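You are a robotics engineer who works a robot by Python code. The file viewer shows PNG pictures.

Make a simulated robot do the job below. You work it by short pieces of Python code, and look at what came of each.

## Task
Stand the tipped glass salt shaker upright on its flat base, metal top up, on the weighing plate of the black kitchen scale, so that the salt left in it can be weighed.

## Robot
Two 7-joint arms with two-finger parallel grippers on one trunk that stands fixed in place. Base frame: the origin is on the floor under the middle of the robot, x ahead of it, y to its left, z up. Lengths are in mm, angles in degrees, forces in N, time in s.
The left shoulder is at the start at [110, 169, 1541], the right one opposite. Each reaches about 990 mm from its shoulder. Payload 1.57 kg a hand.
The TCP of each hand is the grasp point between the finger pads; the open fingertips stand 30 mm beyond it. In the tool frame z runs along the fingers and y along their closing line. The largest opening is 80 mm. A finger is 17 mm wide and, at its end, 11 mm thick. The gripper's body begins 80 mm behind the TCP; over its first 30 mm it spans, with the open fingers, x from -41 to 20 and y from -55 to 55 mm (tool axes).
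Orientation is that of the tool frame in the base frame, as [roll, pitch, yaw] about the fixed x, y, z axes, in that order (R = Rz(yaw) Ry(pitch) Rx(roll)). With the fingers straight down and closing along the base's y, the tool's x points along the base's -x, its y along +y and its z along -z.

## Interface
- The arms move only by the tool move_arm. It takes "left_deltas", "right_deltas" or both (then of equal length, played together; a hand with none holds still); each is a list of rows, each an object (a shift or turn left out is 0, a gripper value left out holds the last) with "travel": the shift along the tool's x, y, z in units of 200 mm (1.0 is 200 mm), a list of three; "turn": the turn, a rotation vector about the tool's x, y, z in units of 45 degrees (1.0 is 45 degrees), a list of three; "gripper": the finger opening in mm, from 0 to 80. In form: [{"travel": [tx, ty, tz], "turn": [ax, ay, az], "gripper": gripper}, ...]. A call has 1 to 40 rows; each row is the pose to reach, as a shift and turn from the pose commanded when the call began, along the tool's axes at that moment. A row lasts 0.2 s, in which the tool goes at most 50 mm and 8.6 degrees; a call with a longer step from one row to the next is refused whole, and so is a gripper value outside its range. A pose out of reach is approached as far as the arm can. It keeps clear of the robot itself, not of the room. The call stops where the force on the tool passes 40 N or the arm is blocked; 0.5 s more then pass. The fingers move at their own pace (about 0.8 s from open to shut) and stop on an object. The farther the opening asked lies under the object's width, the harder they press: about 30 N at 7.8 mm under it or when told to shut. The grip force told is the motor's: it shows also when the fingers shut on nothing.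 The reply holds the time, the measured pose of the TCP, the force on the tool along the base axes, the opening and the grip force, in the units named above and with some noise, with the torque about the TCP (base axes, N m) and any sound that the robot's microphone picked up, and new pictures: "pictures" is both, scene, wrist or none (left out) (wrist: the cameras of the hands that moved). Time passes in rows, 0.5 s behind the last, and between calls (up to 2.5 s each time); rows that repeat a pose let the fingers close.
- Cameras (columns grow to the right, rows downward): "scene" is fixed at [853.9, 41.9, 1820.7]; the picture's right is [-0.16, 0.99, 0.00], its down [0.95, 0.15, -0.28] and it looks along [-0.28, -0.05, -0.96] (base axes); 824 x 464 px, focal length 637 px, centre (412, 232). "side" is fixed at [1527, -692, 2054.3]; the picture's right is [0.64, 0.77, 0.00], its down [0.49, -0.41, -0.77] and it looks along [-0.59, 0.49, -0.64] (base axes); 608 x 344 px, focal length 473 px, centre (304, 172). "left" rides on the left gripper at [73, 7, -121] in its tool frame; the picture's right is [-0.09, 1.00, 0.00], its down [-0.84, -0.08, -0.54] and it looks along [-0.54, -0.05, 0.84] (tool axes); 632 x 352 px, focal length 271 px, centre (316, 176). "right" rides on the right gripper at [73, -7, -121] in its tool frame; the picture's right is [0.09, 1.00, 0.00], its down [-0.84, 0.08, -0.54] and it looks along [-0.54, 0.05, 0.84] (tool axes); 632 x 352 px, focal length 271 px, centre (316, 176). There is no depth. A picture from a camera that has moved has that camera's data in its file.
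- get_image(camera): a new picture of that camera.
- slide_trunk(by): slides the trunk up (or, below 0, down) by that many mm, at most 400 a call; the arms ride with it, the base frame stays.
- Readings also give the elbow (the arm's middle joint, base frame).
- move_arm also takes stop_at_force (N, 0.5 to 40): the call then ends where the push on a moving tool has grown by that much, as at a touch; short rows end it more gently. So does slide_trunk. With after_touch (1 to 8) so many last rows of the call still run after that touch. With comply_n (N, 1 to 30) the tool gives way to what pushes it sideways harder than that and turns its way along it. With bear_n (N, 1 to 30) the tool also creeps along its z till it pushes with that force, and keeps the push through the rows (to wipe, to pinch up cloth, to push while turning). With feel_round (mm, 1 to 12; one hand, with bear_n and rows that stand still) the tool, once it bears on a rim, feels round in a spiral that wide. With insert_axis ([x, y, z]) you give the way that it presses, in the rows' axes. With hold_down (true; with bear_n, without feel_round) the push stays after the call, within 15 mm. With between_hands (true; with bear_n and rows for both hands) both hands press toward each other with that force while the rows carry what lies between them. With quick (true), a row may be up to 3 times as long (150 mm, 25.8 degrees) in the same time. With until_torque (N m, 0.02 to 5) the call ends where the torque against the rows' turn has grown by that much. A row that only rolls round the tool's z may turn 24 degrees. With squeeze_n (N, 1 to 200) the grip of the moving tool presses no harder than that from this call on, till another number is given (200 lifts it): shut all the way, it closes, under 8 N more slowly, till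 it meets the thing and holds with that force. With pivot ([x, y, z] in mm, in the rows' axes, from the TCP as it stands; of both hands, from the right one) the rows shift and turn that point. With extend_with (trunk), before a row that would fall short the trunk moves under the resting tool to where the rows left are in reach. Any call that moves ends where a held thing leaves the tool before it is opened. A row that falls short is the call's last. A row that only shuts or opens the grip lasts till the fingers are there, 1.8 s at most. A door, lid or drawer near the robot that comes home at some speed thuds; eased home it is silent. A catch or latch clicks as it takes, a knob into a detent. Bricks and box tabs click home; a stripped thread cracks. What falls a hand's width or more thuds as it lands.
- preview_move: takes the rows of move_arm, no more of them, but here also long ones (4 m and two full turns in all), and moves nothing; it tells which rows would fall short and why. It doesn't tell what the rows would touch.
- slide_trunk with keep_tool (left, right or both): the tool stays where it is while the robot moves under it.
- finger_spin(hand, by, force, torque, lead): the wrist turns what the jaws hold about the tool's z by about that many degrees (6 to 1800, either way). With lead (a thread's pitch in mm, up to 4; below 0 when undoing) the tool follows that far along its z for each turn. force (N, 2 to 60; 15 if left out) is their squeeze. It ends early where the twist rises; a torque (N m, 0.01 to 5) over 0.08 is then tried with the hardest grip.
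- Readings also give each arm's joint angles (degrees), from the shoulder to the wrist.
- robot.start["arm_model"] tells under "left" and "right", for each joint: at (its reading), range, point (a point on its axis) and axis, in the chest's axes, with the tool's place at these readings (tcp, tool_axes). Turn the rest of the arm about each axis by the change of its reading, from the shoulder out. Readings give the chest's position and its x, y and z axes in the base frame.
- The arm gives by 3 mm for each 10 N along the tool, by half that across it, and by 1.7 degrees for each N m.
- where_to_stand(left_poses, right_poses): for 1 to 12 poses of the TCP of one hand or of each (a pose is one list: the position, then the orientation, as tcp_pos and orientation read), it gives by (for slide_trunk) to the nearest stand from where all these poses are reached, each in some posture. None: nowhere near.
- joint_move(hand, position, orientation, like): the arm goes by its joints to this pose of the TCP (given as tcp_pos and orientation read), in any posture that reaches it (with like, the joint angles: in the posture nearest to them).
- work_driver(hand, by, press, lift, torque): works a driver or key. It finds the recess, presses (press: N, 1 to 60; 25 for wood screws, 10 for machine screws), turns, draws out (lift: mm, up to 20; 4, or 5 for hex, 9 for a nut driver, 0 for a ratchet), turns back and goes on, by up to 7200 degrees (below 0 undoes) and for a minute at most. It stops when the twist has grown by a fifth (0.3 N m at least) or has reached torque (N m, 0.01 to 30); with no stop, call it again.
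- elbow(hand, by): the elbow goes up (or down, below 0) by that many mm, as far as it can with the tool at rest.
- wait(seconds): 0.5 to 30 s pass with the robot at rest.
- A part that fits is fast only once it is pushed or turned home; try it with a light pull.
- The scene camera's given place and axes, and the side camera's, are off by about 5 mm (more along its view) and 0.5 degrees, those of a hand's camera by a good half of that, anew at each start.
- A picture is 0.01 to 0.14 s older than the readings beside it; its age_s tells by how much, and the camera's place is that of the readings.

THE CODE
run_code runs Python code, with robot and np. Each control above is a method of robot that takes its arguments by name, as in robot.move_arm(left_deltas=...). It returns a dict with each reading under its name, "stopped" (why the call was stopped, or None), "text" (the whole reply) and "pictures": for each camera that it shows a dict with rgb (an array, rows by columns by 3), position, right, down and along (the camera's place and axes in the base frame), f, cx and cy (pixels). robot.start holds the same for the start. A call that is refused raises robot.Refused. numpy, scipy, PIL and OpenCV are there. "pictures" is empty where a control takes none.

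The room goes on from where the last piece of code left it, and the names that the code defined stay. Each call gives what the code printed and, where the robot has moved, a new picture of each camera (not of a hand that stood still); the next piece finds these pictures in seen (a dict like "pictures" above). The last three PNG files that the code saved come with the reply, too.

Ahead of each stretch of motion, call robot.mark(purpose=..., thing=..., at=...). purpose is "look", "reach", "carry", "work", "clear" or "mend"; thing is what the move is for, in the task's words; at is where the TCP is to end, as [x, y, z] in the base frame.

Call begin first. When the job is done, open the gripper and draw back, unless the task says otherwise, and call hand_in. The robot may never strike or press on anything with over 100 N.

Request:
begin()

```text
The code runs in /workdir/runs/start0.
t: 0.0
left_tcp_pos: [655.5, 170.8, 1285.3]
left_orientation: [180.0, -0.1, -180.0]
left_contact_force: [0.3, 0.5, 0.2]
left_moment: [0.0, -0.01, -0.02]
left_finger_gap: 80.1
left_gripper_force: 0.0
left_joint angles: [47.7, 37.2, -29.3, 4.8, 21.1, -39.7, 19.7]
left_elbow: [468.5, 233.0, 1501.3]
right_tcp_pos: [686.9, -190.0, 1241.3]
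right_orientation: [179.9, 0.0, 180.0]
right_contact_force: [-0.4, 0.1, 0.9]
right_moment: [0.0, 0.01, 0.01]
right_finger_gap: 79.8
right_gripper_force: 0.0
right_joint angles: [37.9, 33.3, -23.3, 5.4, 8.1, -39.4, 12.1]
right_elbow: [493.7, -231.4, 1461.2]
trunk travel left (down, up): [-855.0, 35.0]
chest position: [5.0, 1.2, 1455.6]
chest axes: [[1.0, 0.0002, -0.0035], [-0.0002, 1.0, 0.0], [0.0035, 0.0, 1.0]]
at 0 s; pictures: scene, right, left, side
```

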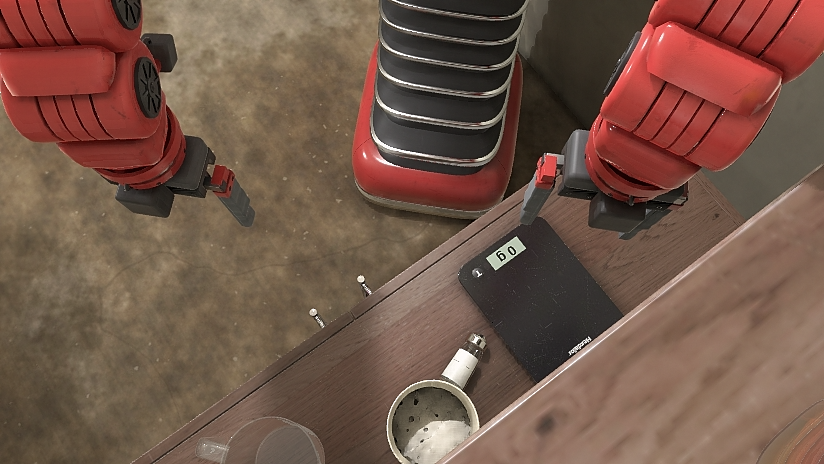

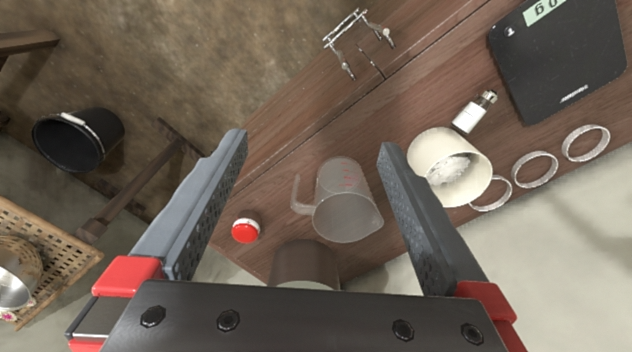

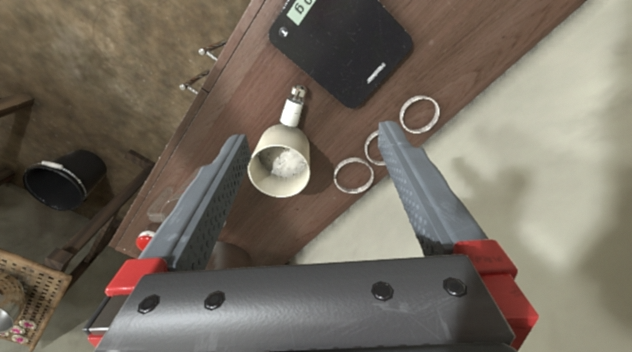

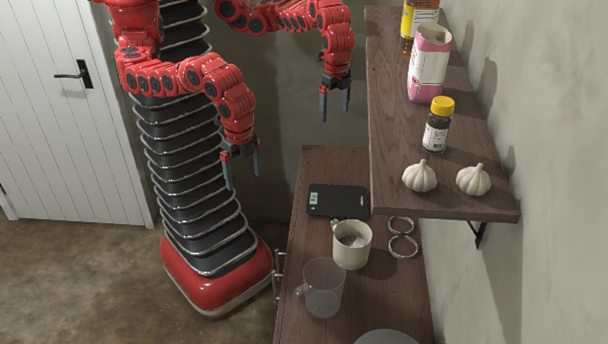

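```python
from PIL import Image
import json
S=robot.start
print(S.keys())
P0=S['pictures']
for k,v in P0.items():
    print(k,{a:(b if a!='rgb' else b.shape) for a,b in v.items()})
print(S['arm_model'])
def crop(p,box,s,name):
    im=Image.fromarray(np.asarray(p['rgb']).astype(np.uint8)).crop(box)
    im=im.resize((im.width*s,im.height*s),Image.BICUBIC); im.save(name)
crop(P0['scene'],(370,310,530,464),6,'a.png')
crop(P0['left'],(230,60,350,210),7,'b.png')
crop(P0['right'],(390,70,530,220),7,'c.png')
```

```text
dict_keys(['stopped', 'text', 't', 'left_tcp_pos', 'left_orientation', 'left_contact_force', 'left_moment', 'left_finger_gap', 'left_gripper_force', 'left_joint angles', 'left_elbow', 'right_tcp_pos', 'right_orientation', 'right_contact_force', 'right_moment', 'right_finger_gap', 'right_gripper_force', 'right_joint angles', 'right_elbow', 'trunk travel left (down, up)', 'chest position', 'chest axes', 'pictures', 'arm_model'])
scene {'position': array([ 853.9,   41.9, 1820.7]), 'right': array([-0.159 ,  0.9873,  0.    ]), 'down': array([ 0.9467,  0.1524, -0.2838]), 'along': array([-0.2802, -0.0451, -0.9589]), 'f': 637.4, 'cx': 412.0, 'cy': 232.0, 'age_s': 0.122, 'rgb': (464, 824, 3)}
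right {'position': array([ 613.9, -197.6, 1363. ]), 'right': array([-9.100e-02,  9.958e-01,  4.000e-04]), 'down': array([0.8365, 0.0761, 0.5427]), 'along': array([ 0.5405,  0.0497, -0.8399]), 'f': 271.2, 'cx': 316.0, 'cy': 176.0, 'age_s': 0.099, 'rgb': (352, 632, 3)}
left {'position': array([ 581.3,  177.1, 1407. ]), 'right': array([ 9.220e-02,  9.958e-01, -5.000e-04]), 'down': array([ 0.838 , -0.0773,  0.5401]), 'along': array([ 0.5378, -0.0502, -0.8416]), 'f': 271.2, 'cx': 316.0, 'cy': 176.0, 'age_s': 0.119, 'rgb': (352, 632, 3)}
side {'position': array([1527. , -692. , 2054.3]), 'right': array([0.6435, 0.7654, 0.    ]), 'down': array([ 0.4894, -0.4115, -0.7689]), 'along': array([-0.5885,  0.4948, -0.6394]), 'f': 472.6, 'cx': 304.0, 'cy': 172.0, 'age_s': 0.1, 'rgb': (344, 608, 3)}
{'left': {'at': [47.69, 37.19, -29.34, 4.8, 21.05, -39.65, 19.71], 'range': [[-141.0, 141.0], [-24.0, 37.0], [-36.0, 36.0], [-17.0, 37.0], [-164.0, 164.0], [-39.0, 39.0], [-172.0, 172.0]], 'point': [[104.6, 169.3, 85.9], [165.9, 236.1, -60.2], [254.1, 291.2, -20.3], [464.5, 233.9, 50.7], [511.7, 216.9, 78.9], [644.7, 169.3, 51.1], [645.0, 169.3, -8.9]], 'axis': [[-0.0035, 0.0, 1.0], [2.2185, -2.0194, 0.0077], [-0.5016, -0.5441, 1.858], [-0.5969, -3.7495, -1.2591], [-0.8207, 0.295, -0.4893], [-1.0122, -2.8241, -0.0047], [-0.006, 0.0005, 1.0]], 'slides': [False, False, False, False, False, False, False], 'tcp': [646.0, 169.2, -163.9], 'tool_axes': [[-1.0, 0.0002, -0.006], [0.0002, 1.0, -0.0005], [0.006, -0.0005, -1.0]]}, 'right': {'at': [37.94, 33.26, -23.31, 5.45, 8.1, -39.38, 12.14], 'range': [[-141.0, 141.0], [-24.0, 37.0], [-36.0, 36.0], [-17.0, 37.0], [-164.0, 164.0], [-39.0, 39.0], [-172.0, 172.0]], 'point': [[104.6, -169.4, 85.9], [171.7, -221.3, -69.9], [271.5, -270.3, -50.8], [489.3, -231.2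, 8.5], [538.7, -220.6, 35.9], [676.9, -190.9, 6.8], [677.3, -190.8, -53.2]], 'axis': [[0.0035, 0.0, -1.0], [-1.8445, -2.3659, -0.0065], [0.2748, -0.2088, -1.97], [0.569, -3.9282, 0.4958], [0.8592, 0.1847, 0.4772], [0.6303, -2.933, 0.0003], [0.0062, 0.0012, -1.0]], 'slides': [False, False, False, False, False, False, False], 'tcp': [678.2, -190.7, -208.2], 'tool_axes': [[-1.0, 0.0001, -0.0062], [0.0001, 1.0, 0.0012], [0.0062, 0.0012, -1.0]]}}
at 0 s; pictures: a.png, b.png, c.png
```

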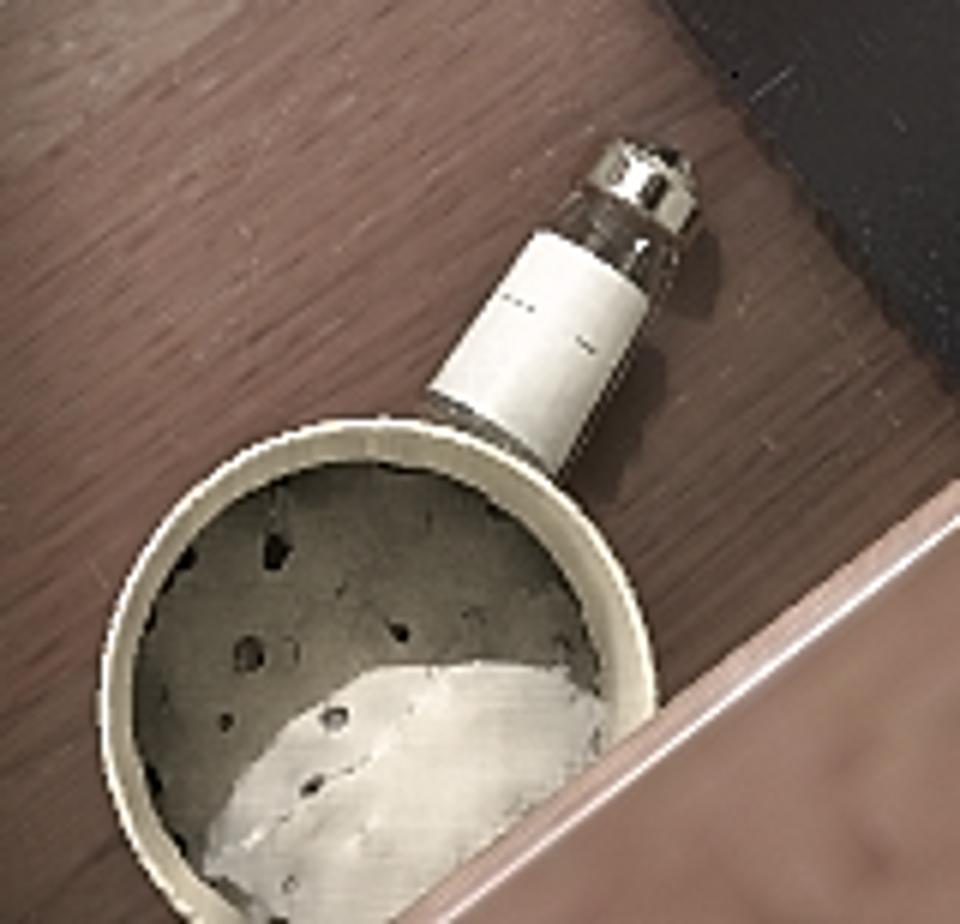

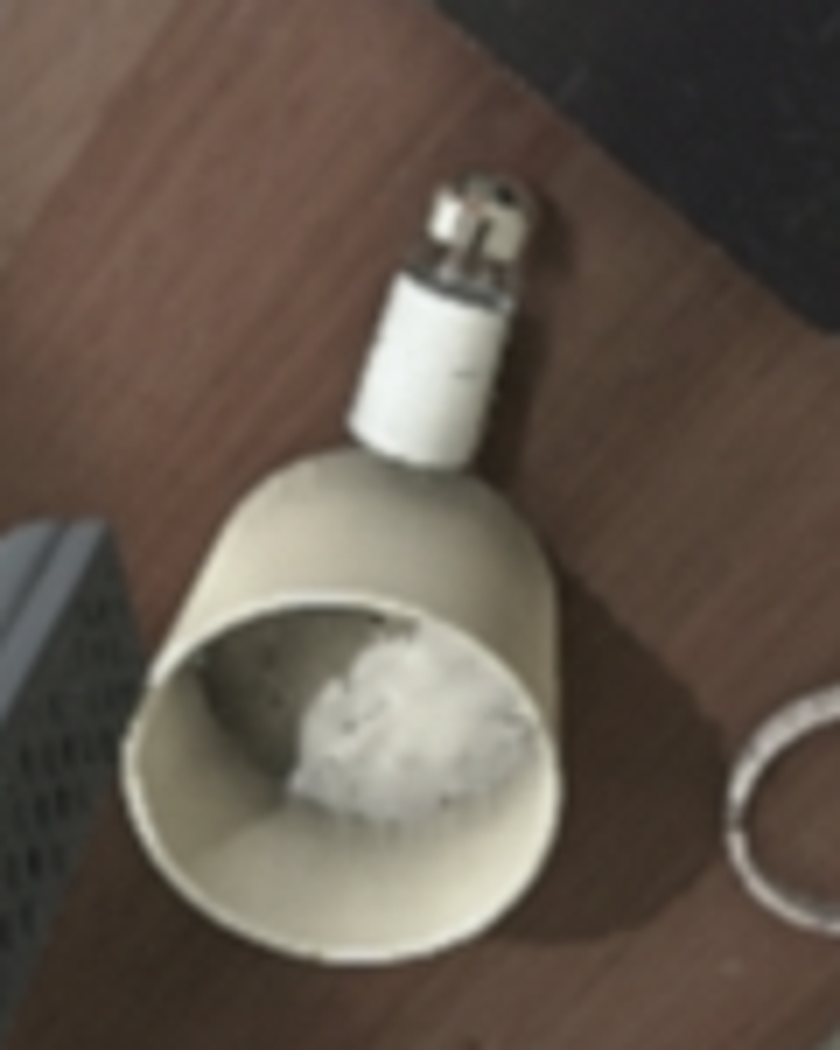

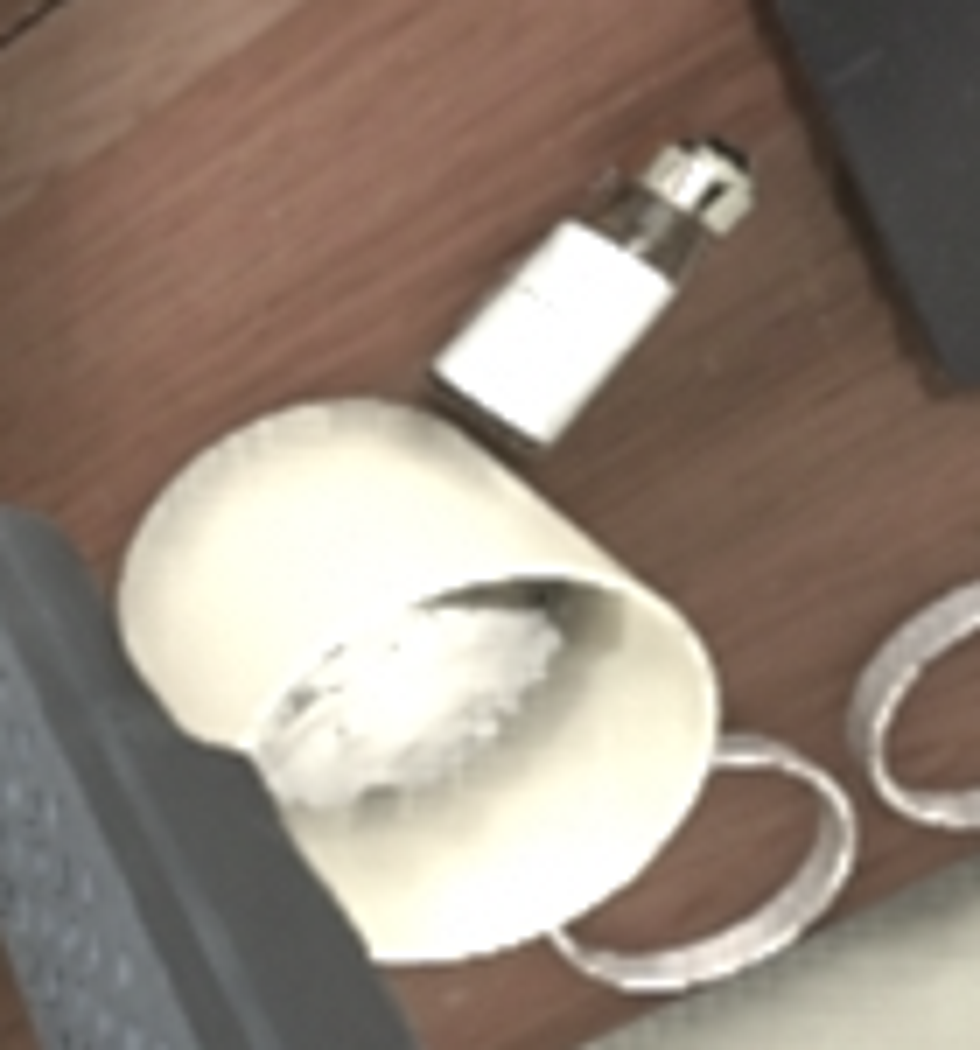

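```python
def ray(p,u,v):
    d=np.array(p['along'])+np.array(p['right'])*(u-p['cx'])/p['f']+np.array(p['down'])*(v-p['cy'])/p['f']
    return np.array(p['position'],float),d/np.linalg.norm(d)
def tri(obs):
    A=np.zeros((3,3));b=np.zeros(3);rs=[]
    for p,u,v in obs:
        o,d=ray(p,u,v);M=np.eye(3)-np.outer(d,d);A+=M;b+=M@o;rs.append((o,M))
    x=np.linalg.solve(A,b)
    return x.round(1),[round(float(np.linalg.norm(M@(x-o))),1) for o,M in rs]
def onz(p,u,v,z):
    o,d=ray(p,u,v);return (o+d*(z-o[2])/d[2]).round(1)
def proj(p,x):
    d=np.array(x,float)-p['position'];z=d@p['along']
    return np.stack([p['cx']+p['f']*(d@p['right'])/z,p['cy']+p['f']*(d@p['down'])/z],-1)
sc,L,Rr,sd=P0['scene'],P0['left'],P0['right'],P0['side']
a=lambda x,y:(sc,370+x/6,310+y/6)
b=lambda x,y:(L,230+x/7,60+y/7)
c=lambda x,y:(Rr,390+x/7,70+y/7)
print('cap',tri([a(645,188),b(482,220),c(700,188)]))
print('salt mid',tri([a(540,348),b(430,368),c(553,332)]))
print('pot rim',tri([a(378,712),b(342,780),c(480,765)]))
print('T',tri([(sc,477,272),(L,284,32),(Rr,510,32)]))
print('logo',tri([(sc,580,346),(L,376,73),(Rr,574,94)]))
AV={}
for cam in ['scene','side','left','right']:
    ims=[robot.get_image(camera=cam) for i in range(5)]
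    ps=[i['pictures'][cam] for i in ims]
    AV[cam]=dict(ps[0]);AV[cam]['rgb']=np.mean([q['rgb'] for q in ps],0)
crop(AV['scene'],(0,0,824,464),2,'a.png')
crop(AV['side'],(200,0,560,344),4,'b.png')
crop(AV['left'],(100,0,632,300),3,'c.png')
```

```text
cap (array([727.4, 125.6, 874.5]), [6.2, 5.5, 3.6])
salt mid (array([769.4, 105.2, 871.2]), [5.8, 5.2, 3.6])
pot rim (array([856.4,  76.3, 957.5]), [6.7, 5.0, 4.6])
T (array([623.9, 112.1, 874.4]), [7.1, 6.4, 4.3])
logo (array([708.6, 275. , 872.9]), [5.7, 6.2, 3.8])
at 0 s; pictures: a.png, b.png, c.png
```

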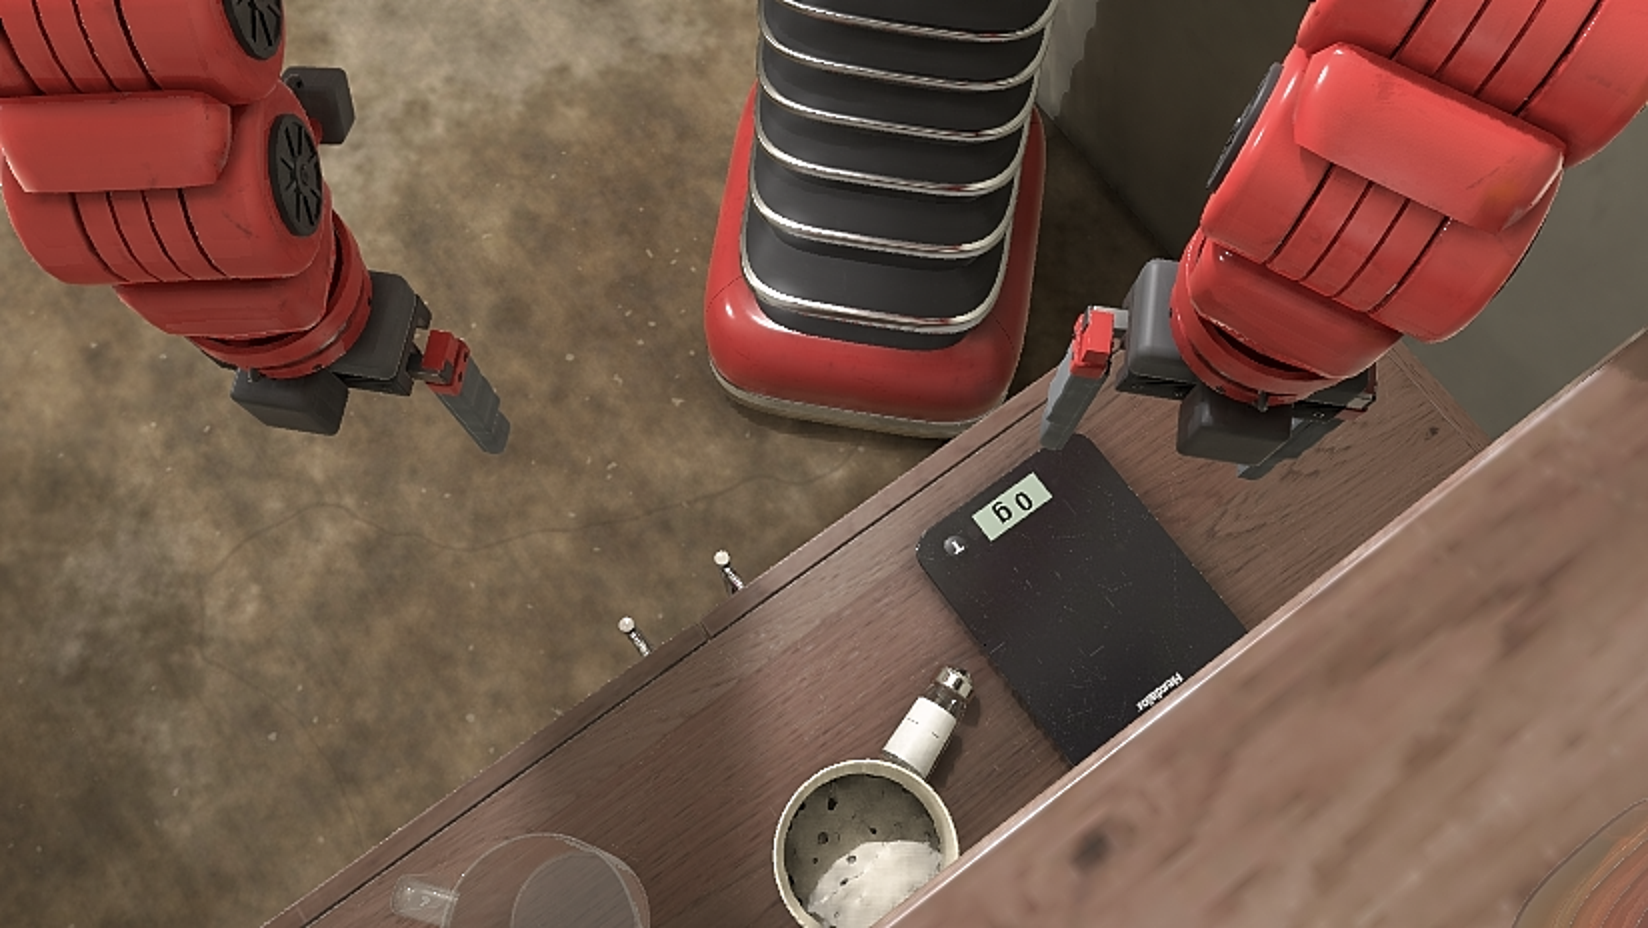

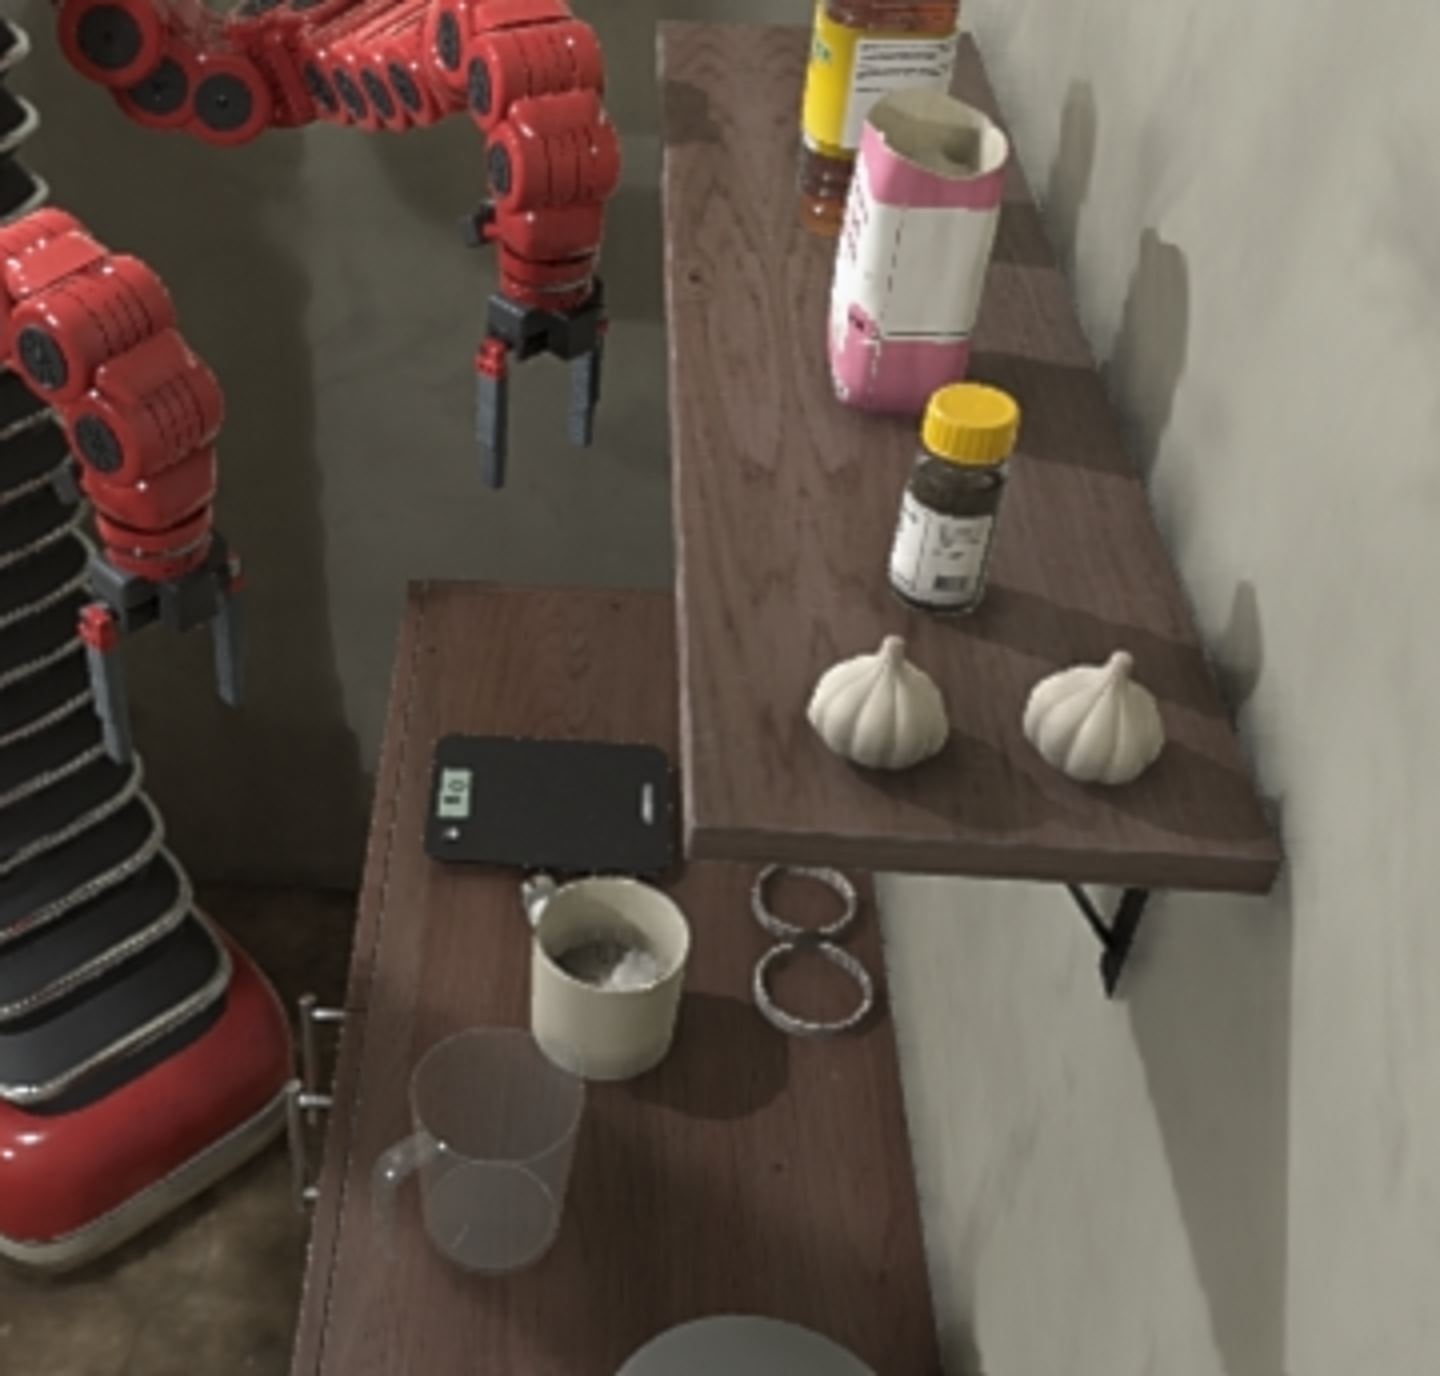

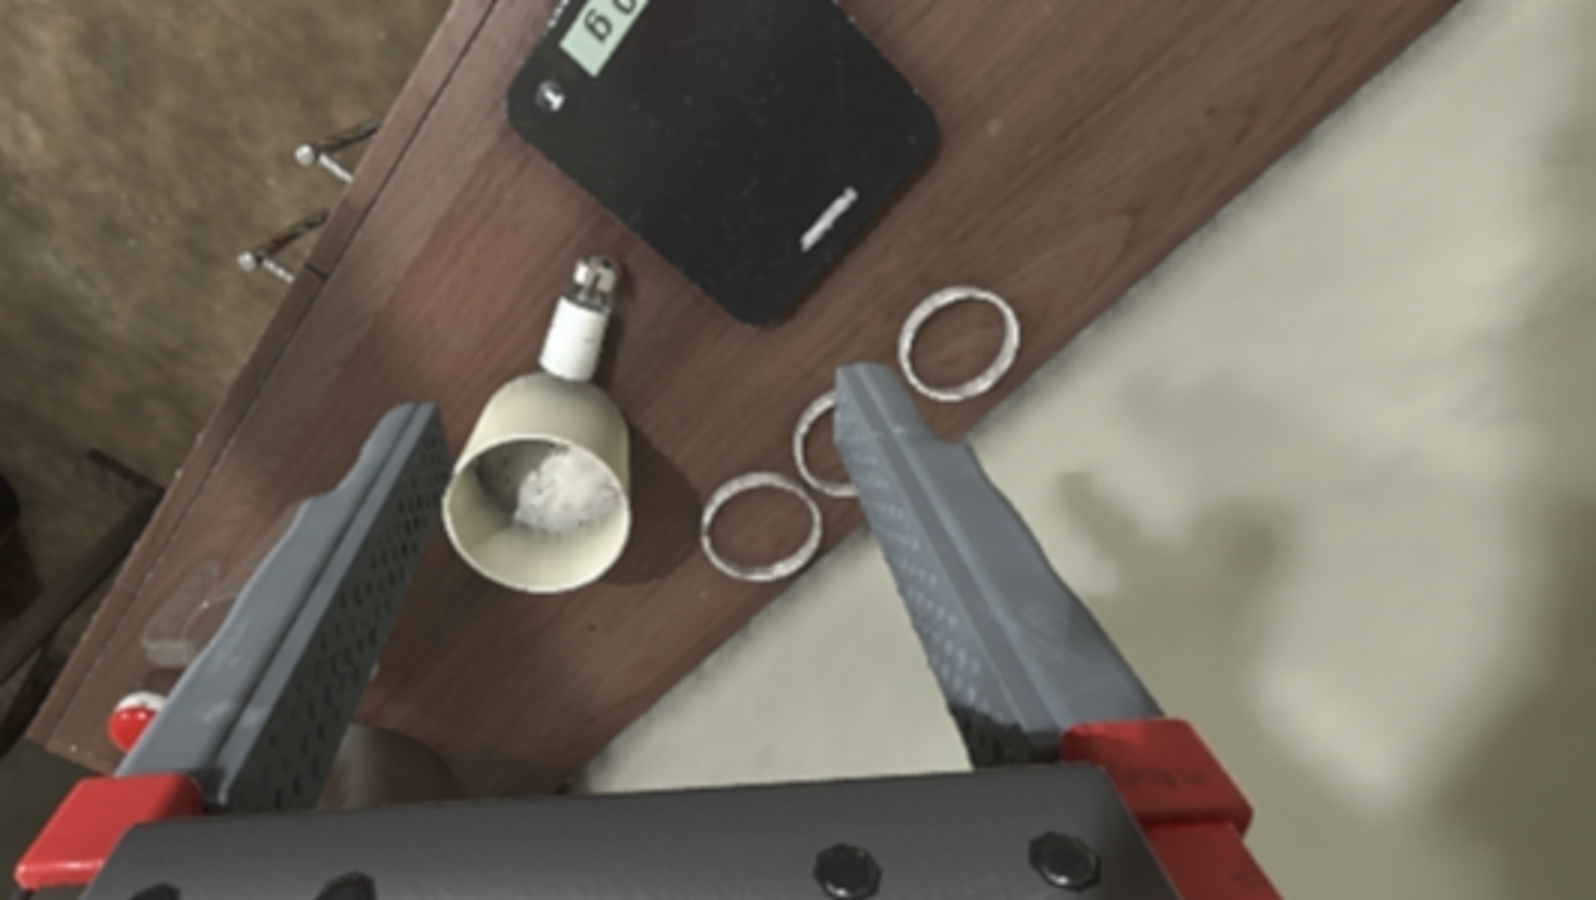

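```python
from scipy.spatial.transform import Rotation as Rot, Slerp
s2=lambda x,y:(sc,x/2,y/2)
d4=lambda x,y:(sd,200+x/4,y/4)
l3=lambda x,y:(L,100+x/3,y/3)
print('T',tri([s2(956,546),d4(452,833),l3(551,96)]))
print('logo',tri([s2(1160,692),d4(648,803),l3(829,219)]))
print('knot',tri([s2(1432,432),d4(431,650)]))
print('counter corner',tri([s2(1400,340),d4(410,580)]))
print('front edge',onz(*s2(265,926),853),onz(*s2(1050,375),853))
print('wall floor',onz(*s2(1040,105),0),onz(*s2(1178,255),0))
print('scale',[onz(*q,873) for q in [s2(908,540),s2(1080,425),l3(497,115),l3(762,337),l3(953,135)]])
# shelf edge: planes
def plane(p,q):
    o,d1=ray(*p);o,d2=ray(*q);n=np.cross(d1,d2);return o,n/np.linalg.norm(n)
o1,n1=plane(s2(880,924),s2(1645,332))
for q in [d4(660,25),d4(672,400),d4(692,828)]:
    o,d=ray(*q);print('shelf',(o+d*((o1-o)@n1)/(d@n1)).round())
print('jug rim',tri([d4(498,1092),(Rr,346,218)]))
print('pot rim',tri([d4(612,934),l3(537,513),s2(866,856)]))
print('salt corners',[onz(*a(*q),871) for q in [(540,230),(650,293),(428,388),(556,470)]])
def Rtool(head,tilt,flip):
    h=np.array([np.cos(np.radians(head)),np.sin(np.radians(head)),0]);t=np.radians(tilt)
    z=h*np.sin(t)-np.array([0,0,1])*np.cos(t);y=np.array([-h[1],h[0],0])*(-1 if flip else 1)
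    return np.column_stack([np.cross(y,z),y,z])
eul=lambda R:Rot.from_matrix(R).as_euler('xyz',degrees=True)
for t in (30,35,40,45):
    g=[762,109,875]+list(eul(Rtool(-26,t,0)));p=[665,215,915]+list(eul(Rtool(-10,90-t,1)))
    print(t,robot.where_to_stand(left_poses=[g,p])['text'])
```

```text
T (array([621.8, 112.1, 876.1]), [6.8, 2.9, 5.2])
logo (array([705.9, 274.3, 875.7]), [7.2, 2.5, 5.4])
knot (array([414.3, 389.8, 840.9]), [97.9, 97.9])
counter corner (array([369.5, 367.5, 898.1]), [72.2, 72.2])
front edge [ 974.8 -343.4  853. ] [468.  164.8 853. ]
wall floor [-334.5  206.1   -0. ] [-103.1  449.2    0. ]
scale [array([626.4,  70.1, 873. ]), array([513.7, 190. , 873. ]), array([626.9,  83.4, 873. ]), array([776.5, 236.4, 873. ]), array([662.5, 351.7, 873. ])]
shelf [ 449.  483. 1466.]
shelf [ 864.   69. 1453.]
shelf [1166. -239. 1506.]
jug rim (array([ 929.6, -115.5, 1001.4]), [0.0, 0.0])
pot rim (array([853.2,  75.5, 959.7]), [4.0, 5.4, 7.6])
salt corners [array([741.7,  95.5, 871. ]), array([752.5, 124.2, 871. ]), array([783.7,  73.9, 871. ]), array([797.9, 107.2, 871. ])]
30 by: -200.0
35 by: -200.0
40 by: -200.0
45 by: -200.0
at 0 s; pictures: scene, side
```

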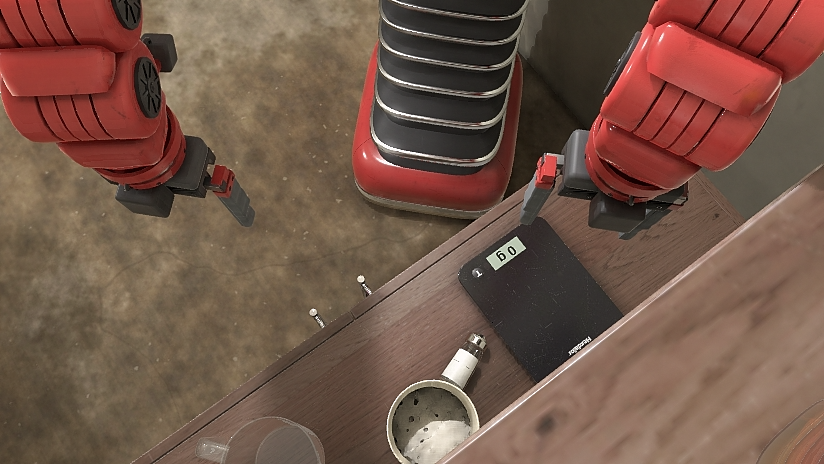

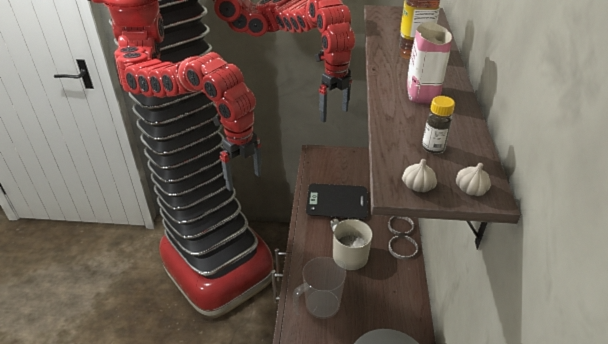

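```python
from scipy.optimize import least_squares
M=S['arm_model']['left'];q0=np.array(M['at']);rg=np.array(M['range'])
CA=np.array(S['chest axes']).T;CP=np.array(S['chest position'])
def fk(q,dz=0):
    R=np.eye(3);t=np.zeros(3);pts=[]
    for i in range(7):
        p=np.array(M['point'][i]);pts.append(R@p+t)
        Ri=Rot.from_rotvec(np.array(M['axis'][i])*np.radians(q[i]-q0[i])).as_matrix()
        t=R@(p-Ri@p)+t;R=R@Ri
    o=CP+[0,0,dz]
    return CA@(R@np.array(M['tcp'])+t)+o,CA@R@np.array(M['tool_axes']).T,[CA@p+o for p in pts]
print(fk(q0)[:2])
W=np.linalg.norm(M['axis'],axis=1)
def ik(p,R,qs,dz):
    def f(q):
        pp,RR,_=fk(q,dz)
        return np.r_[pp-p,300*Rot.from_matrix(RR@R.T).as_rotvec(),0.02*W*(q-qs)]
    r=least_squares(f,np.clip(qs,rg[:,0]+.01,rg[:,1]-.01),bounds=(rg[:,0],rg[:,1]))
    return r.x,np.linalg.norm(r.fun[:6])
for dz in (-200,-250,-300):
    t=38
    q,e=ik(np.array([762,109,875]),Rtool(-25,t,0),q0,dz);print(dz,'grasp',q.round(),round(e,1),fk(q,dz)[2][3].round())
    for sgn in (1,-1):
        qq=q.copy();em=0
        for s in np.linspace(0,1,13):
            R=Rtool(-25,t+s*(90-2*t),0)@Rot.from_euler('z',sgn*180*s,degrees=True).as_matrix()
            p=np.array([730,125,960])*(1-s)+np.array([655,225,960])*s
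            qq,e=ik(p,R,qq,dz);em=max(em,e)
        qq,e=ik(np.array([655,225,915]),R,qq,dz)
        print('  ',sgn,qq.round(),round(em,1),round(e,1),fk(qq,dz)[2][3].round())
for z in (875,850,825):
    print(z,robot.where_to_stand(left_poses=[[762,109,z]+list(eul(Rtool(-25,38,0)))])['text'],robot.where_to_stand(left_poses=[[655,225,z+40]+list(eul(Rtool(-25,52,1)))])['text'])
```

```text
(array([ 650.39251,  170.5292 , 1289.439  ]), array([[-1.00002104e+00, -1.75000000e-06,  2.50010000e-03],
       [ 0.00000000e+00,  1.00000004e+00, -4.98800000e-04],
       [-2.50000000e-03, -5.00700000e-04, -1.00002100e+00]]))
-200 grasp [ 44.  23. -31.   3. -12. -17. -13.] 0.0 [ 485.  220. 1139.]
   1 [  54.   31.  -34.  -15.  -27.    7. -159.] 64.7 0.0 [ 470.  254. 1231.]
   -1 [ 84.  21. -36. -10.  70.  -4.  66.] 21.2 0.0 [ 379.  409. 1143.]
-250 grasp [ 48.  25. -34.   3.  -8. -19.  -9.] 0.0 [ 479.  226. 1124.]
   1 [  51.   35.  -36.  -16.  -29.    9. -146.] 76.6 0.0 [ 460.  218. 1217.]
   -1 [ 77.  32. -36. -17. 125. -12.  32.] 32.8 29.8 [ 408.  374. 1188.]
-300 grasp [ 51.  28. -35.   3.  -2. -21.  -7.] 0.0 [ 472.  230. 1103.]
   1 [  49.   37.  -35.  -17.  -34.   10. -137.] 151.6 16.4 [ 458.  203. 1188.]
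   -1 [ 75.  37. -36. -17. 119. -15.  49.] 51.1 34.0 [ 411.  344. 1185.]
875 by: -200.0 by: -100.0
850 by: -200.0 by: -100.0
825 by: -300.0 by: -100.0
at 0 s; pictures: scene, side
```

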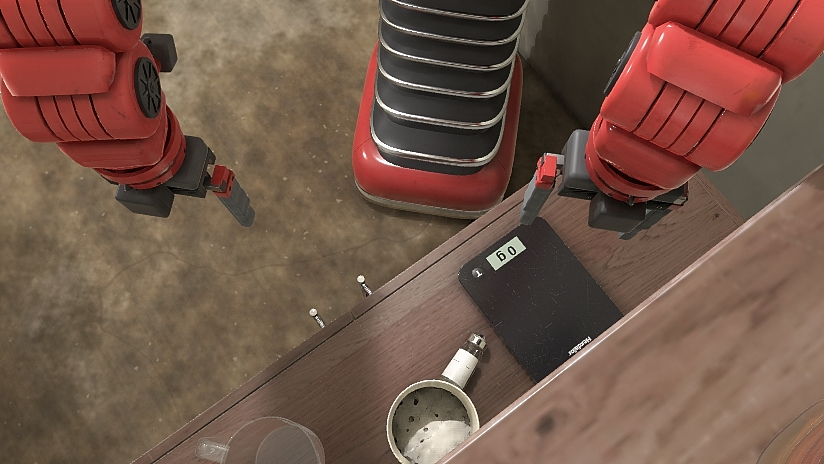

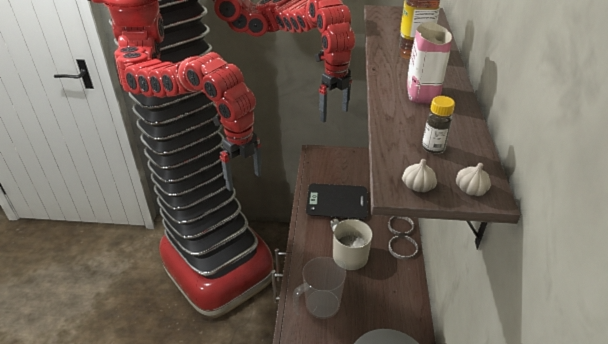

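```python
def rows_from(p0,R0,poses,grip=None):
    rows=[];prev=np.zeros(3)
    for i,(p,R) in enumerate(poses):
        rv=Rot.from_matrix(R0.T@R).as_rotvec(degrees=True);n=np.linalg.norm(rv)
        if n>1e-6:
            alt=rv*(n-360)/n
            if np.linalg.norm(alt-prev)<np.linalg.norm(rv-prev): rv=alt
        prev=rv
        r={'travel':[float(x) for x in R0.T@(np.array(p)-p0)/200],'turn':[float(x) for x in rv/45]}
        if grip is not None: r['gripper']=float(grip[i] if hasattr(grip,'__len__') else grip)
        rows.append(r)
    return rows
pc=np.array(S['left_tcp_pos']);Rc=Rot.from_euler('xyz',S['left_orientation'],degrees=True).as_matrix()
Rz=lambda d:Rot.from_euler('z',d,degrees=True).as_matrix()
for dz in (200,250,300):
  for sgn in (1,-1):
    t=38;o=np.array([0,0,dz]);Rg=Rtool(-25,t,0);g=np.array([762,109,875.])
    poses=[(g-90*Rg[:,2]+o,Rg),(g+o,Rg)]
    for s in np.linspace(0,1,13):
        poses.append((np.array([730,125,960])*(1-s)+np.array([655,225,960])*s+o,Rtool(-25,t+s*(90-2*t),0)@Rz(sgn*180*s)))
    poses.append((np.array([655,225,915])+o,poses[-1][1]))
    r=robot.preview_move(left_deltas=rows_from(pc,Rc,poses))
    print(dz,sgn,r['text'],'\n')
print(r.keys())
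```

```text
200 1 left hand would fall short: row 1, 2, 3, 4, 5, 6, 7, 8, 15, 16 (row 1: joint 3, 6 at its end (1 is at the shoulder); short by 115.0 mm and 34.0 degrees; another posture of the arm reaches the last pose; with extend_with the robot looks for a place from which the rows are in reach) 

200 -1 left hand would fall short: row 1, 2, 3, 4 (row 1: joint 3, 6 at its end (1 is at the shoulder); short by 115.0 mm and 34.0 degrees; another posture of the arm reaches the last pose; with extend_with the robot looks for a place from which the rows are in reach) 

250 1 left hand would fall short: row 1, 2, 12, 13, 14, 15, 16 (row 1: joint 3, 6 at its end (1 is at the shoulder); short by 75.0 mm and 31.0 degrees; another posture of the arm reaches the last pose; with extend_with the robot looks for a place from which the rows are in reach) 

250 -1 left hand would fall short: row 1, 2 (row 1: joint 3, 6 at its end (1 is at the shoulder); short by 75.0 mm and 31.0 degrees; another posture of the arm reaches the last pose; with extend_with the robot looks for a place from which the rows are in reach) 

300 1 left hand would fall short: row 1, 2, 3, 4, 5, 6, 7, 8, 9, 10, 11, 12, 13, 14, 15, 16 (row 1: joint 3, 6 at its end (1 is at the shoulder); short by 53.0 mm and 31.0 degrees; another posture of the arm reaches the last pose; with extend_with the robot looks for a place from which the rows are in reach) 

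300 -1 left hand would fall short: row 1, 2, 3, 4, 5, 6, 7, 8, 9, 10, 11, 12, 13, 14, 15, 16 (row 1: joint 3, 6 at its end (1 is at the shoulder); short by 53.0 mm and 31.0 degrees; another posture of the arm reaches the last pose; with extend_with the robot looks for a place from which the rows are in reach) 

dict_keys(['stopped', 'text', 'left hand would fall short', 'pictures'])
at 0 s; pictures: scene, side
```

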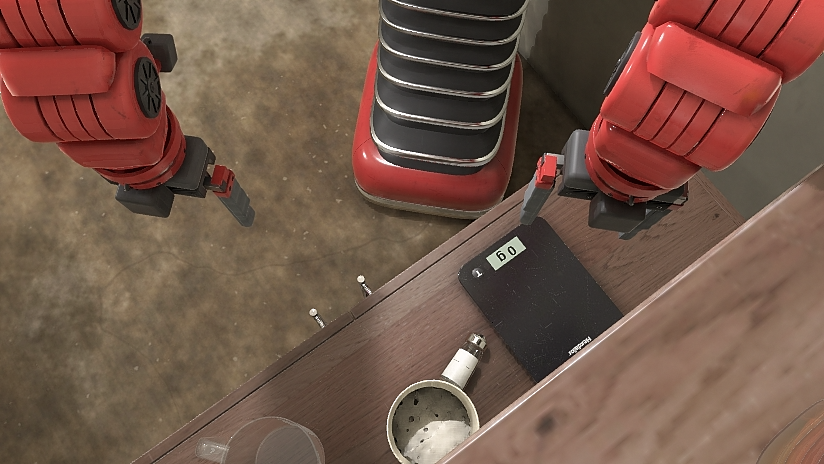

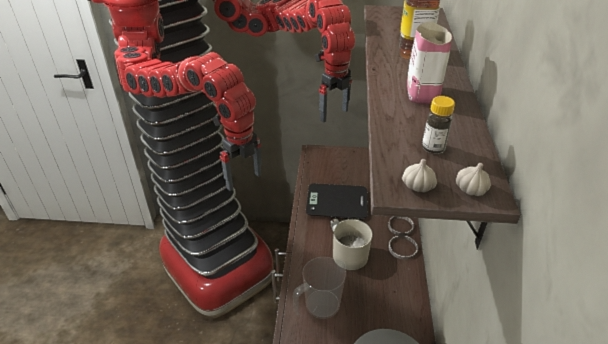

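```python
def family(p,R,dz,n=60,seed=0):
    rs=np.random.RandomState(seed);out=[]
    for i in range(n):
        qs=rg[:,0]+rs.rand(7)*(rg[:,1]-rg[:,0])
        q,e=ik(np.array(p,float),R,qs,dz)
        if e<1: out.append(q)
    out.sort(key=lambda q:(np.sign(q[5]),q[0]))
    keep=[]
    for q in out:
        if all(np.abs(W*(q-k)).max()>20 for k in keep): keep.append(q)
    return keep
for dz in (-200,):
    for nm,p,R in [('pre',g-90*Rg[:,2],Rg),('grasp',g,Rg),('place',[655,225,915],Rtool(-25,52,1)),('place0',[655,225,915],Rtool(5,52,1))]:
        print(dz,nm)
        for q in family(p,R,dz,40): print('   ',q.round(),fk(q,dz)[2][3].round())
def lin(p0,R0,p1,R1,n):
    sl=Slerp([0,1],Rot.from_matrix([R0,R1]))
    return [(np.array(p0)*(1-s)+np.array(p1)*s,sl(s).as_matrix()) for s in np.linspace(0,1,n+1)[1:]]
for dz in (200,250):
    o=np.array([0,0,dz])
    print(robot.preview_move(left_deltas=rows_from(pc,Rc,lin(pc,Rc,g-90*Rg[:,2]+o,Rg,12)))['text'])
```

```text
-200 pre
    [-38.  30.  36.  -3.  37. -21. -72.] [ 437.  152. 1222.]
    [-28.  15.  36.  18.  69. -30. -15.] [ 406.  227. 1088.]
    [-11.  16.  25.  25.  60. -35.  -2.] [ 428.  256. 1042.]
    [  -8.   33.   21.  -17.   76.   -9. -129.] [ 484.  244. 1264.]
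    [  1.  16.  13.  28.  47. -39.  -2.] [ 448.  247. 1003.]
    [ 30.  13. -31.  27. -34. -39. -51.] [ 439.   97. 1046.]
    [ -39.   15.   28.    5. -119.   18.  135.] [ 427.  115. 1050.]
    [  -9.   15.    9.   15. -151.   23.  153.] [453. 160. 986.]
    [ -4.  33.  -1. -17. -69.   4.  53.] [ 524.  107. 1275.]
    [  8.  33. -11. -17. -60.   4.  53.] [ 521.  112. 1276.]
    [ 31.  12. -23.  13. 164.  22. 148.] [ 444.  145. 1002.]
    [ 31.  33. -31. -15. -63.   1.  73.] [ 482.  128. 1261.]
    [ 48.   9. -34.   9. 142.  18. 150.] [ 421.  162. 1032.]
-200 grasp
    [-29.  19.  27.   9.  50. -25. -39.] [ 455.  159. 1087.]
    [-18.  17.  21.  17.  45. -28. -21.] [ 452.  190. 1037.]
    [-13.  27.  16.  -5.  47. -14. -74.] [ 512.  179. 1184.]
    [ -3.  16.   9.  22.  31. -33. -17.] [459. 193. 995.]
    [   9.   28.    3.  -14.  102.   -8. -136.] [ 532.  230. 1187.]
    [ 11.  28.  -1.  -8.  45. -10. -69.] [ 536.  216. 1195.]
    [ 17.  28. -19. -12. -86.  -0.  79.] [ 522.  121. 1187.]
    [ 27.  14. -22.  21. -13. -33. -35.] [ 456.  138. 1011.]
    [  33.   26.  -29.  -12. -118.   -3.  110.] [ 499.  163. 1171.]
    [ -28.   19.   16.    0. -125.   12.  122.] [ 468.   85. 1052.]
    [  -9.   16.    5.    8. -151.   15.  144.] [461. 130. 991.]
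    [ -0.  28.  -6. -12. -86.   2.  74.] [ 532.   96. 1185.]
    [ 31.  14. -21.   5. 164.  13. 155.] [ 455.  169. 1005.]
    [ 46.  15. -27.  -2. 146.   7. 172.] [ 461.  227. 1047.]
    [  46.   20.  -26.   -8.  140.    2. -172.] [ 482.  257. 1097.]
-200 place
    [ -3.   9.  36.  24.  88. -23. 164.] [ 317.  347. 1049.]
    [ 33.   9.  -3.  32.  42. -39. 157.] [366. 276. 913.]
    [ 90.  16. -36. -11.  91.  -1.  31.] [ 356.  411. 1097.]
    [-48.   2.  36.   6. -58.  14. -64.] [ 344.  190. 1022.]
    [-27.   3.  30.  15. -90.  13. -40.] [327. 251. 983.]
    [  -3.    8.   15.   19. -126.   19.  -35.] [360. 242. 930.]
    [  29.    9.  -12.   20. -164.   24.  -49.] [398. 188. 929.]
    [ 54.   3. -32.  16. 164.  20. -69.] [386. 153. 996.]
-200 place0
    [-114.  -24.   25.    7.  -48.   -0.   30.] [ 302.  239. 1089.]
    [ -13.    6.   36.   31.   46.  -28. -131.] [ 325.  313. 1037.]
    [  10.    8.    5.   36.   14.  -39. -172.] [359. 226. 905.]
    [ 14.   8.  -7.  36.  -7. -39. 164.] [372. 148. 907.]
    [ 31.   6. -36.  34. -41. -31. 119.] [ 382.   50. 1033.]
    [-141.  -21.   16.    0.  -19.    5.    4.] [ 295.  204. 1032.]
    [-65.  11.  36.  -4. -68.   9. -64.] [ 370.   59. 1061.]
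    [ -41.   -3.   36.   13. -118.    7.   23.] [ 302.  253. 1014.]
    [ -24.    3.   28.   17. -140.   12.   19.] [318. 253. 967.]
    [ -13.   31.   17.  -17.  -25.   10. -169.] [ 508.  181. 1235.]
    [ 28.   6. -18.  21. 164.  18. -23.] [367. 124. 924.]
    [ 40.  31. -25. -17.  22.  10. 172.] [ 502.  235. 1237.]
    [ 48.  -3. -36.  17. 141.  11. -47.] [ 354.   76. 1014.]
    [ 61.  30. -36. -13.  44.   7. 148.] [ 455.  285. 1221.]
left hand would fall short: row 4, 5, 6, 7, 8, 9, 10, 11, 12 (row 4: joint 3, 6 at its end (1 is at the shoulder); short by 12.0 mm and 4.0 degrees; another posture of the arm reaches the last pose; with extend_with the robot looks for a place from which the rows are in reach)
left hand would fall short: row 5, 6, 7, 8, 9, 10, 11, 12 (row 5: joint 3, 6 at its end (1 is at the shoulder); short by 10.0 mm and 4.0 degrees; another posture of the arm reaches the last pose; with extend_with the robot looks for a place from which the rows are in reach)
at 0 s; pictures: scene, side
```

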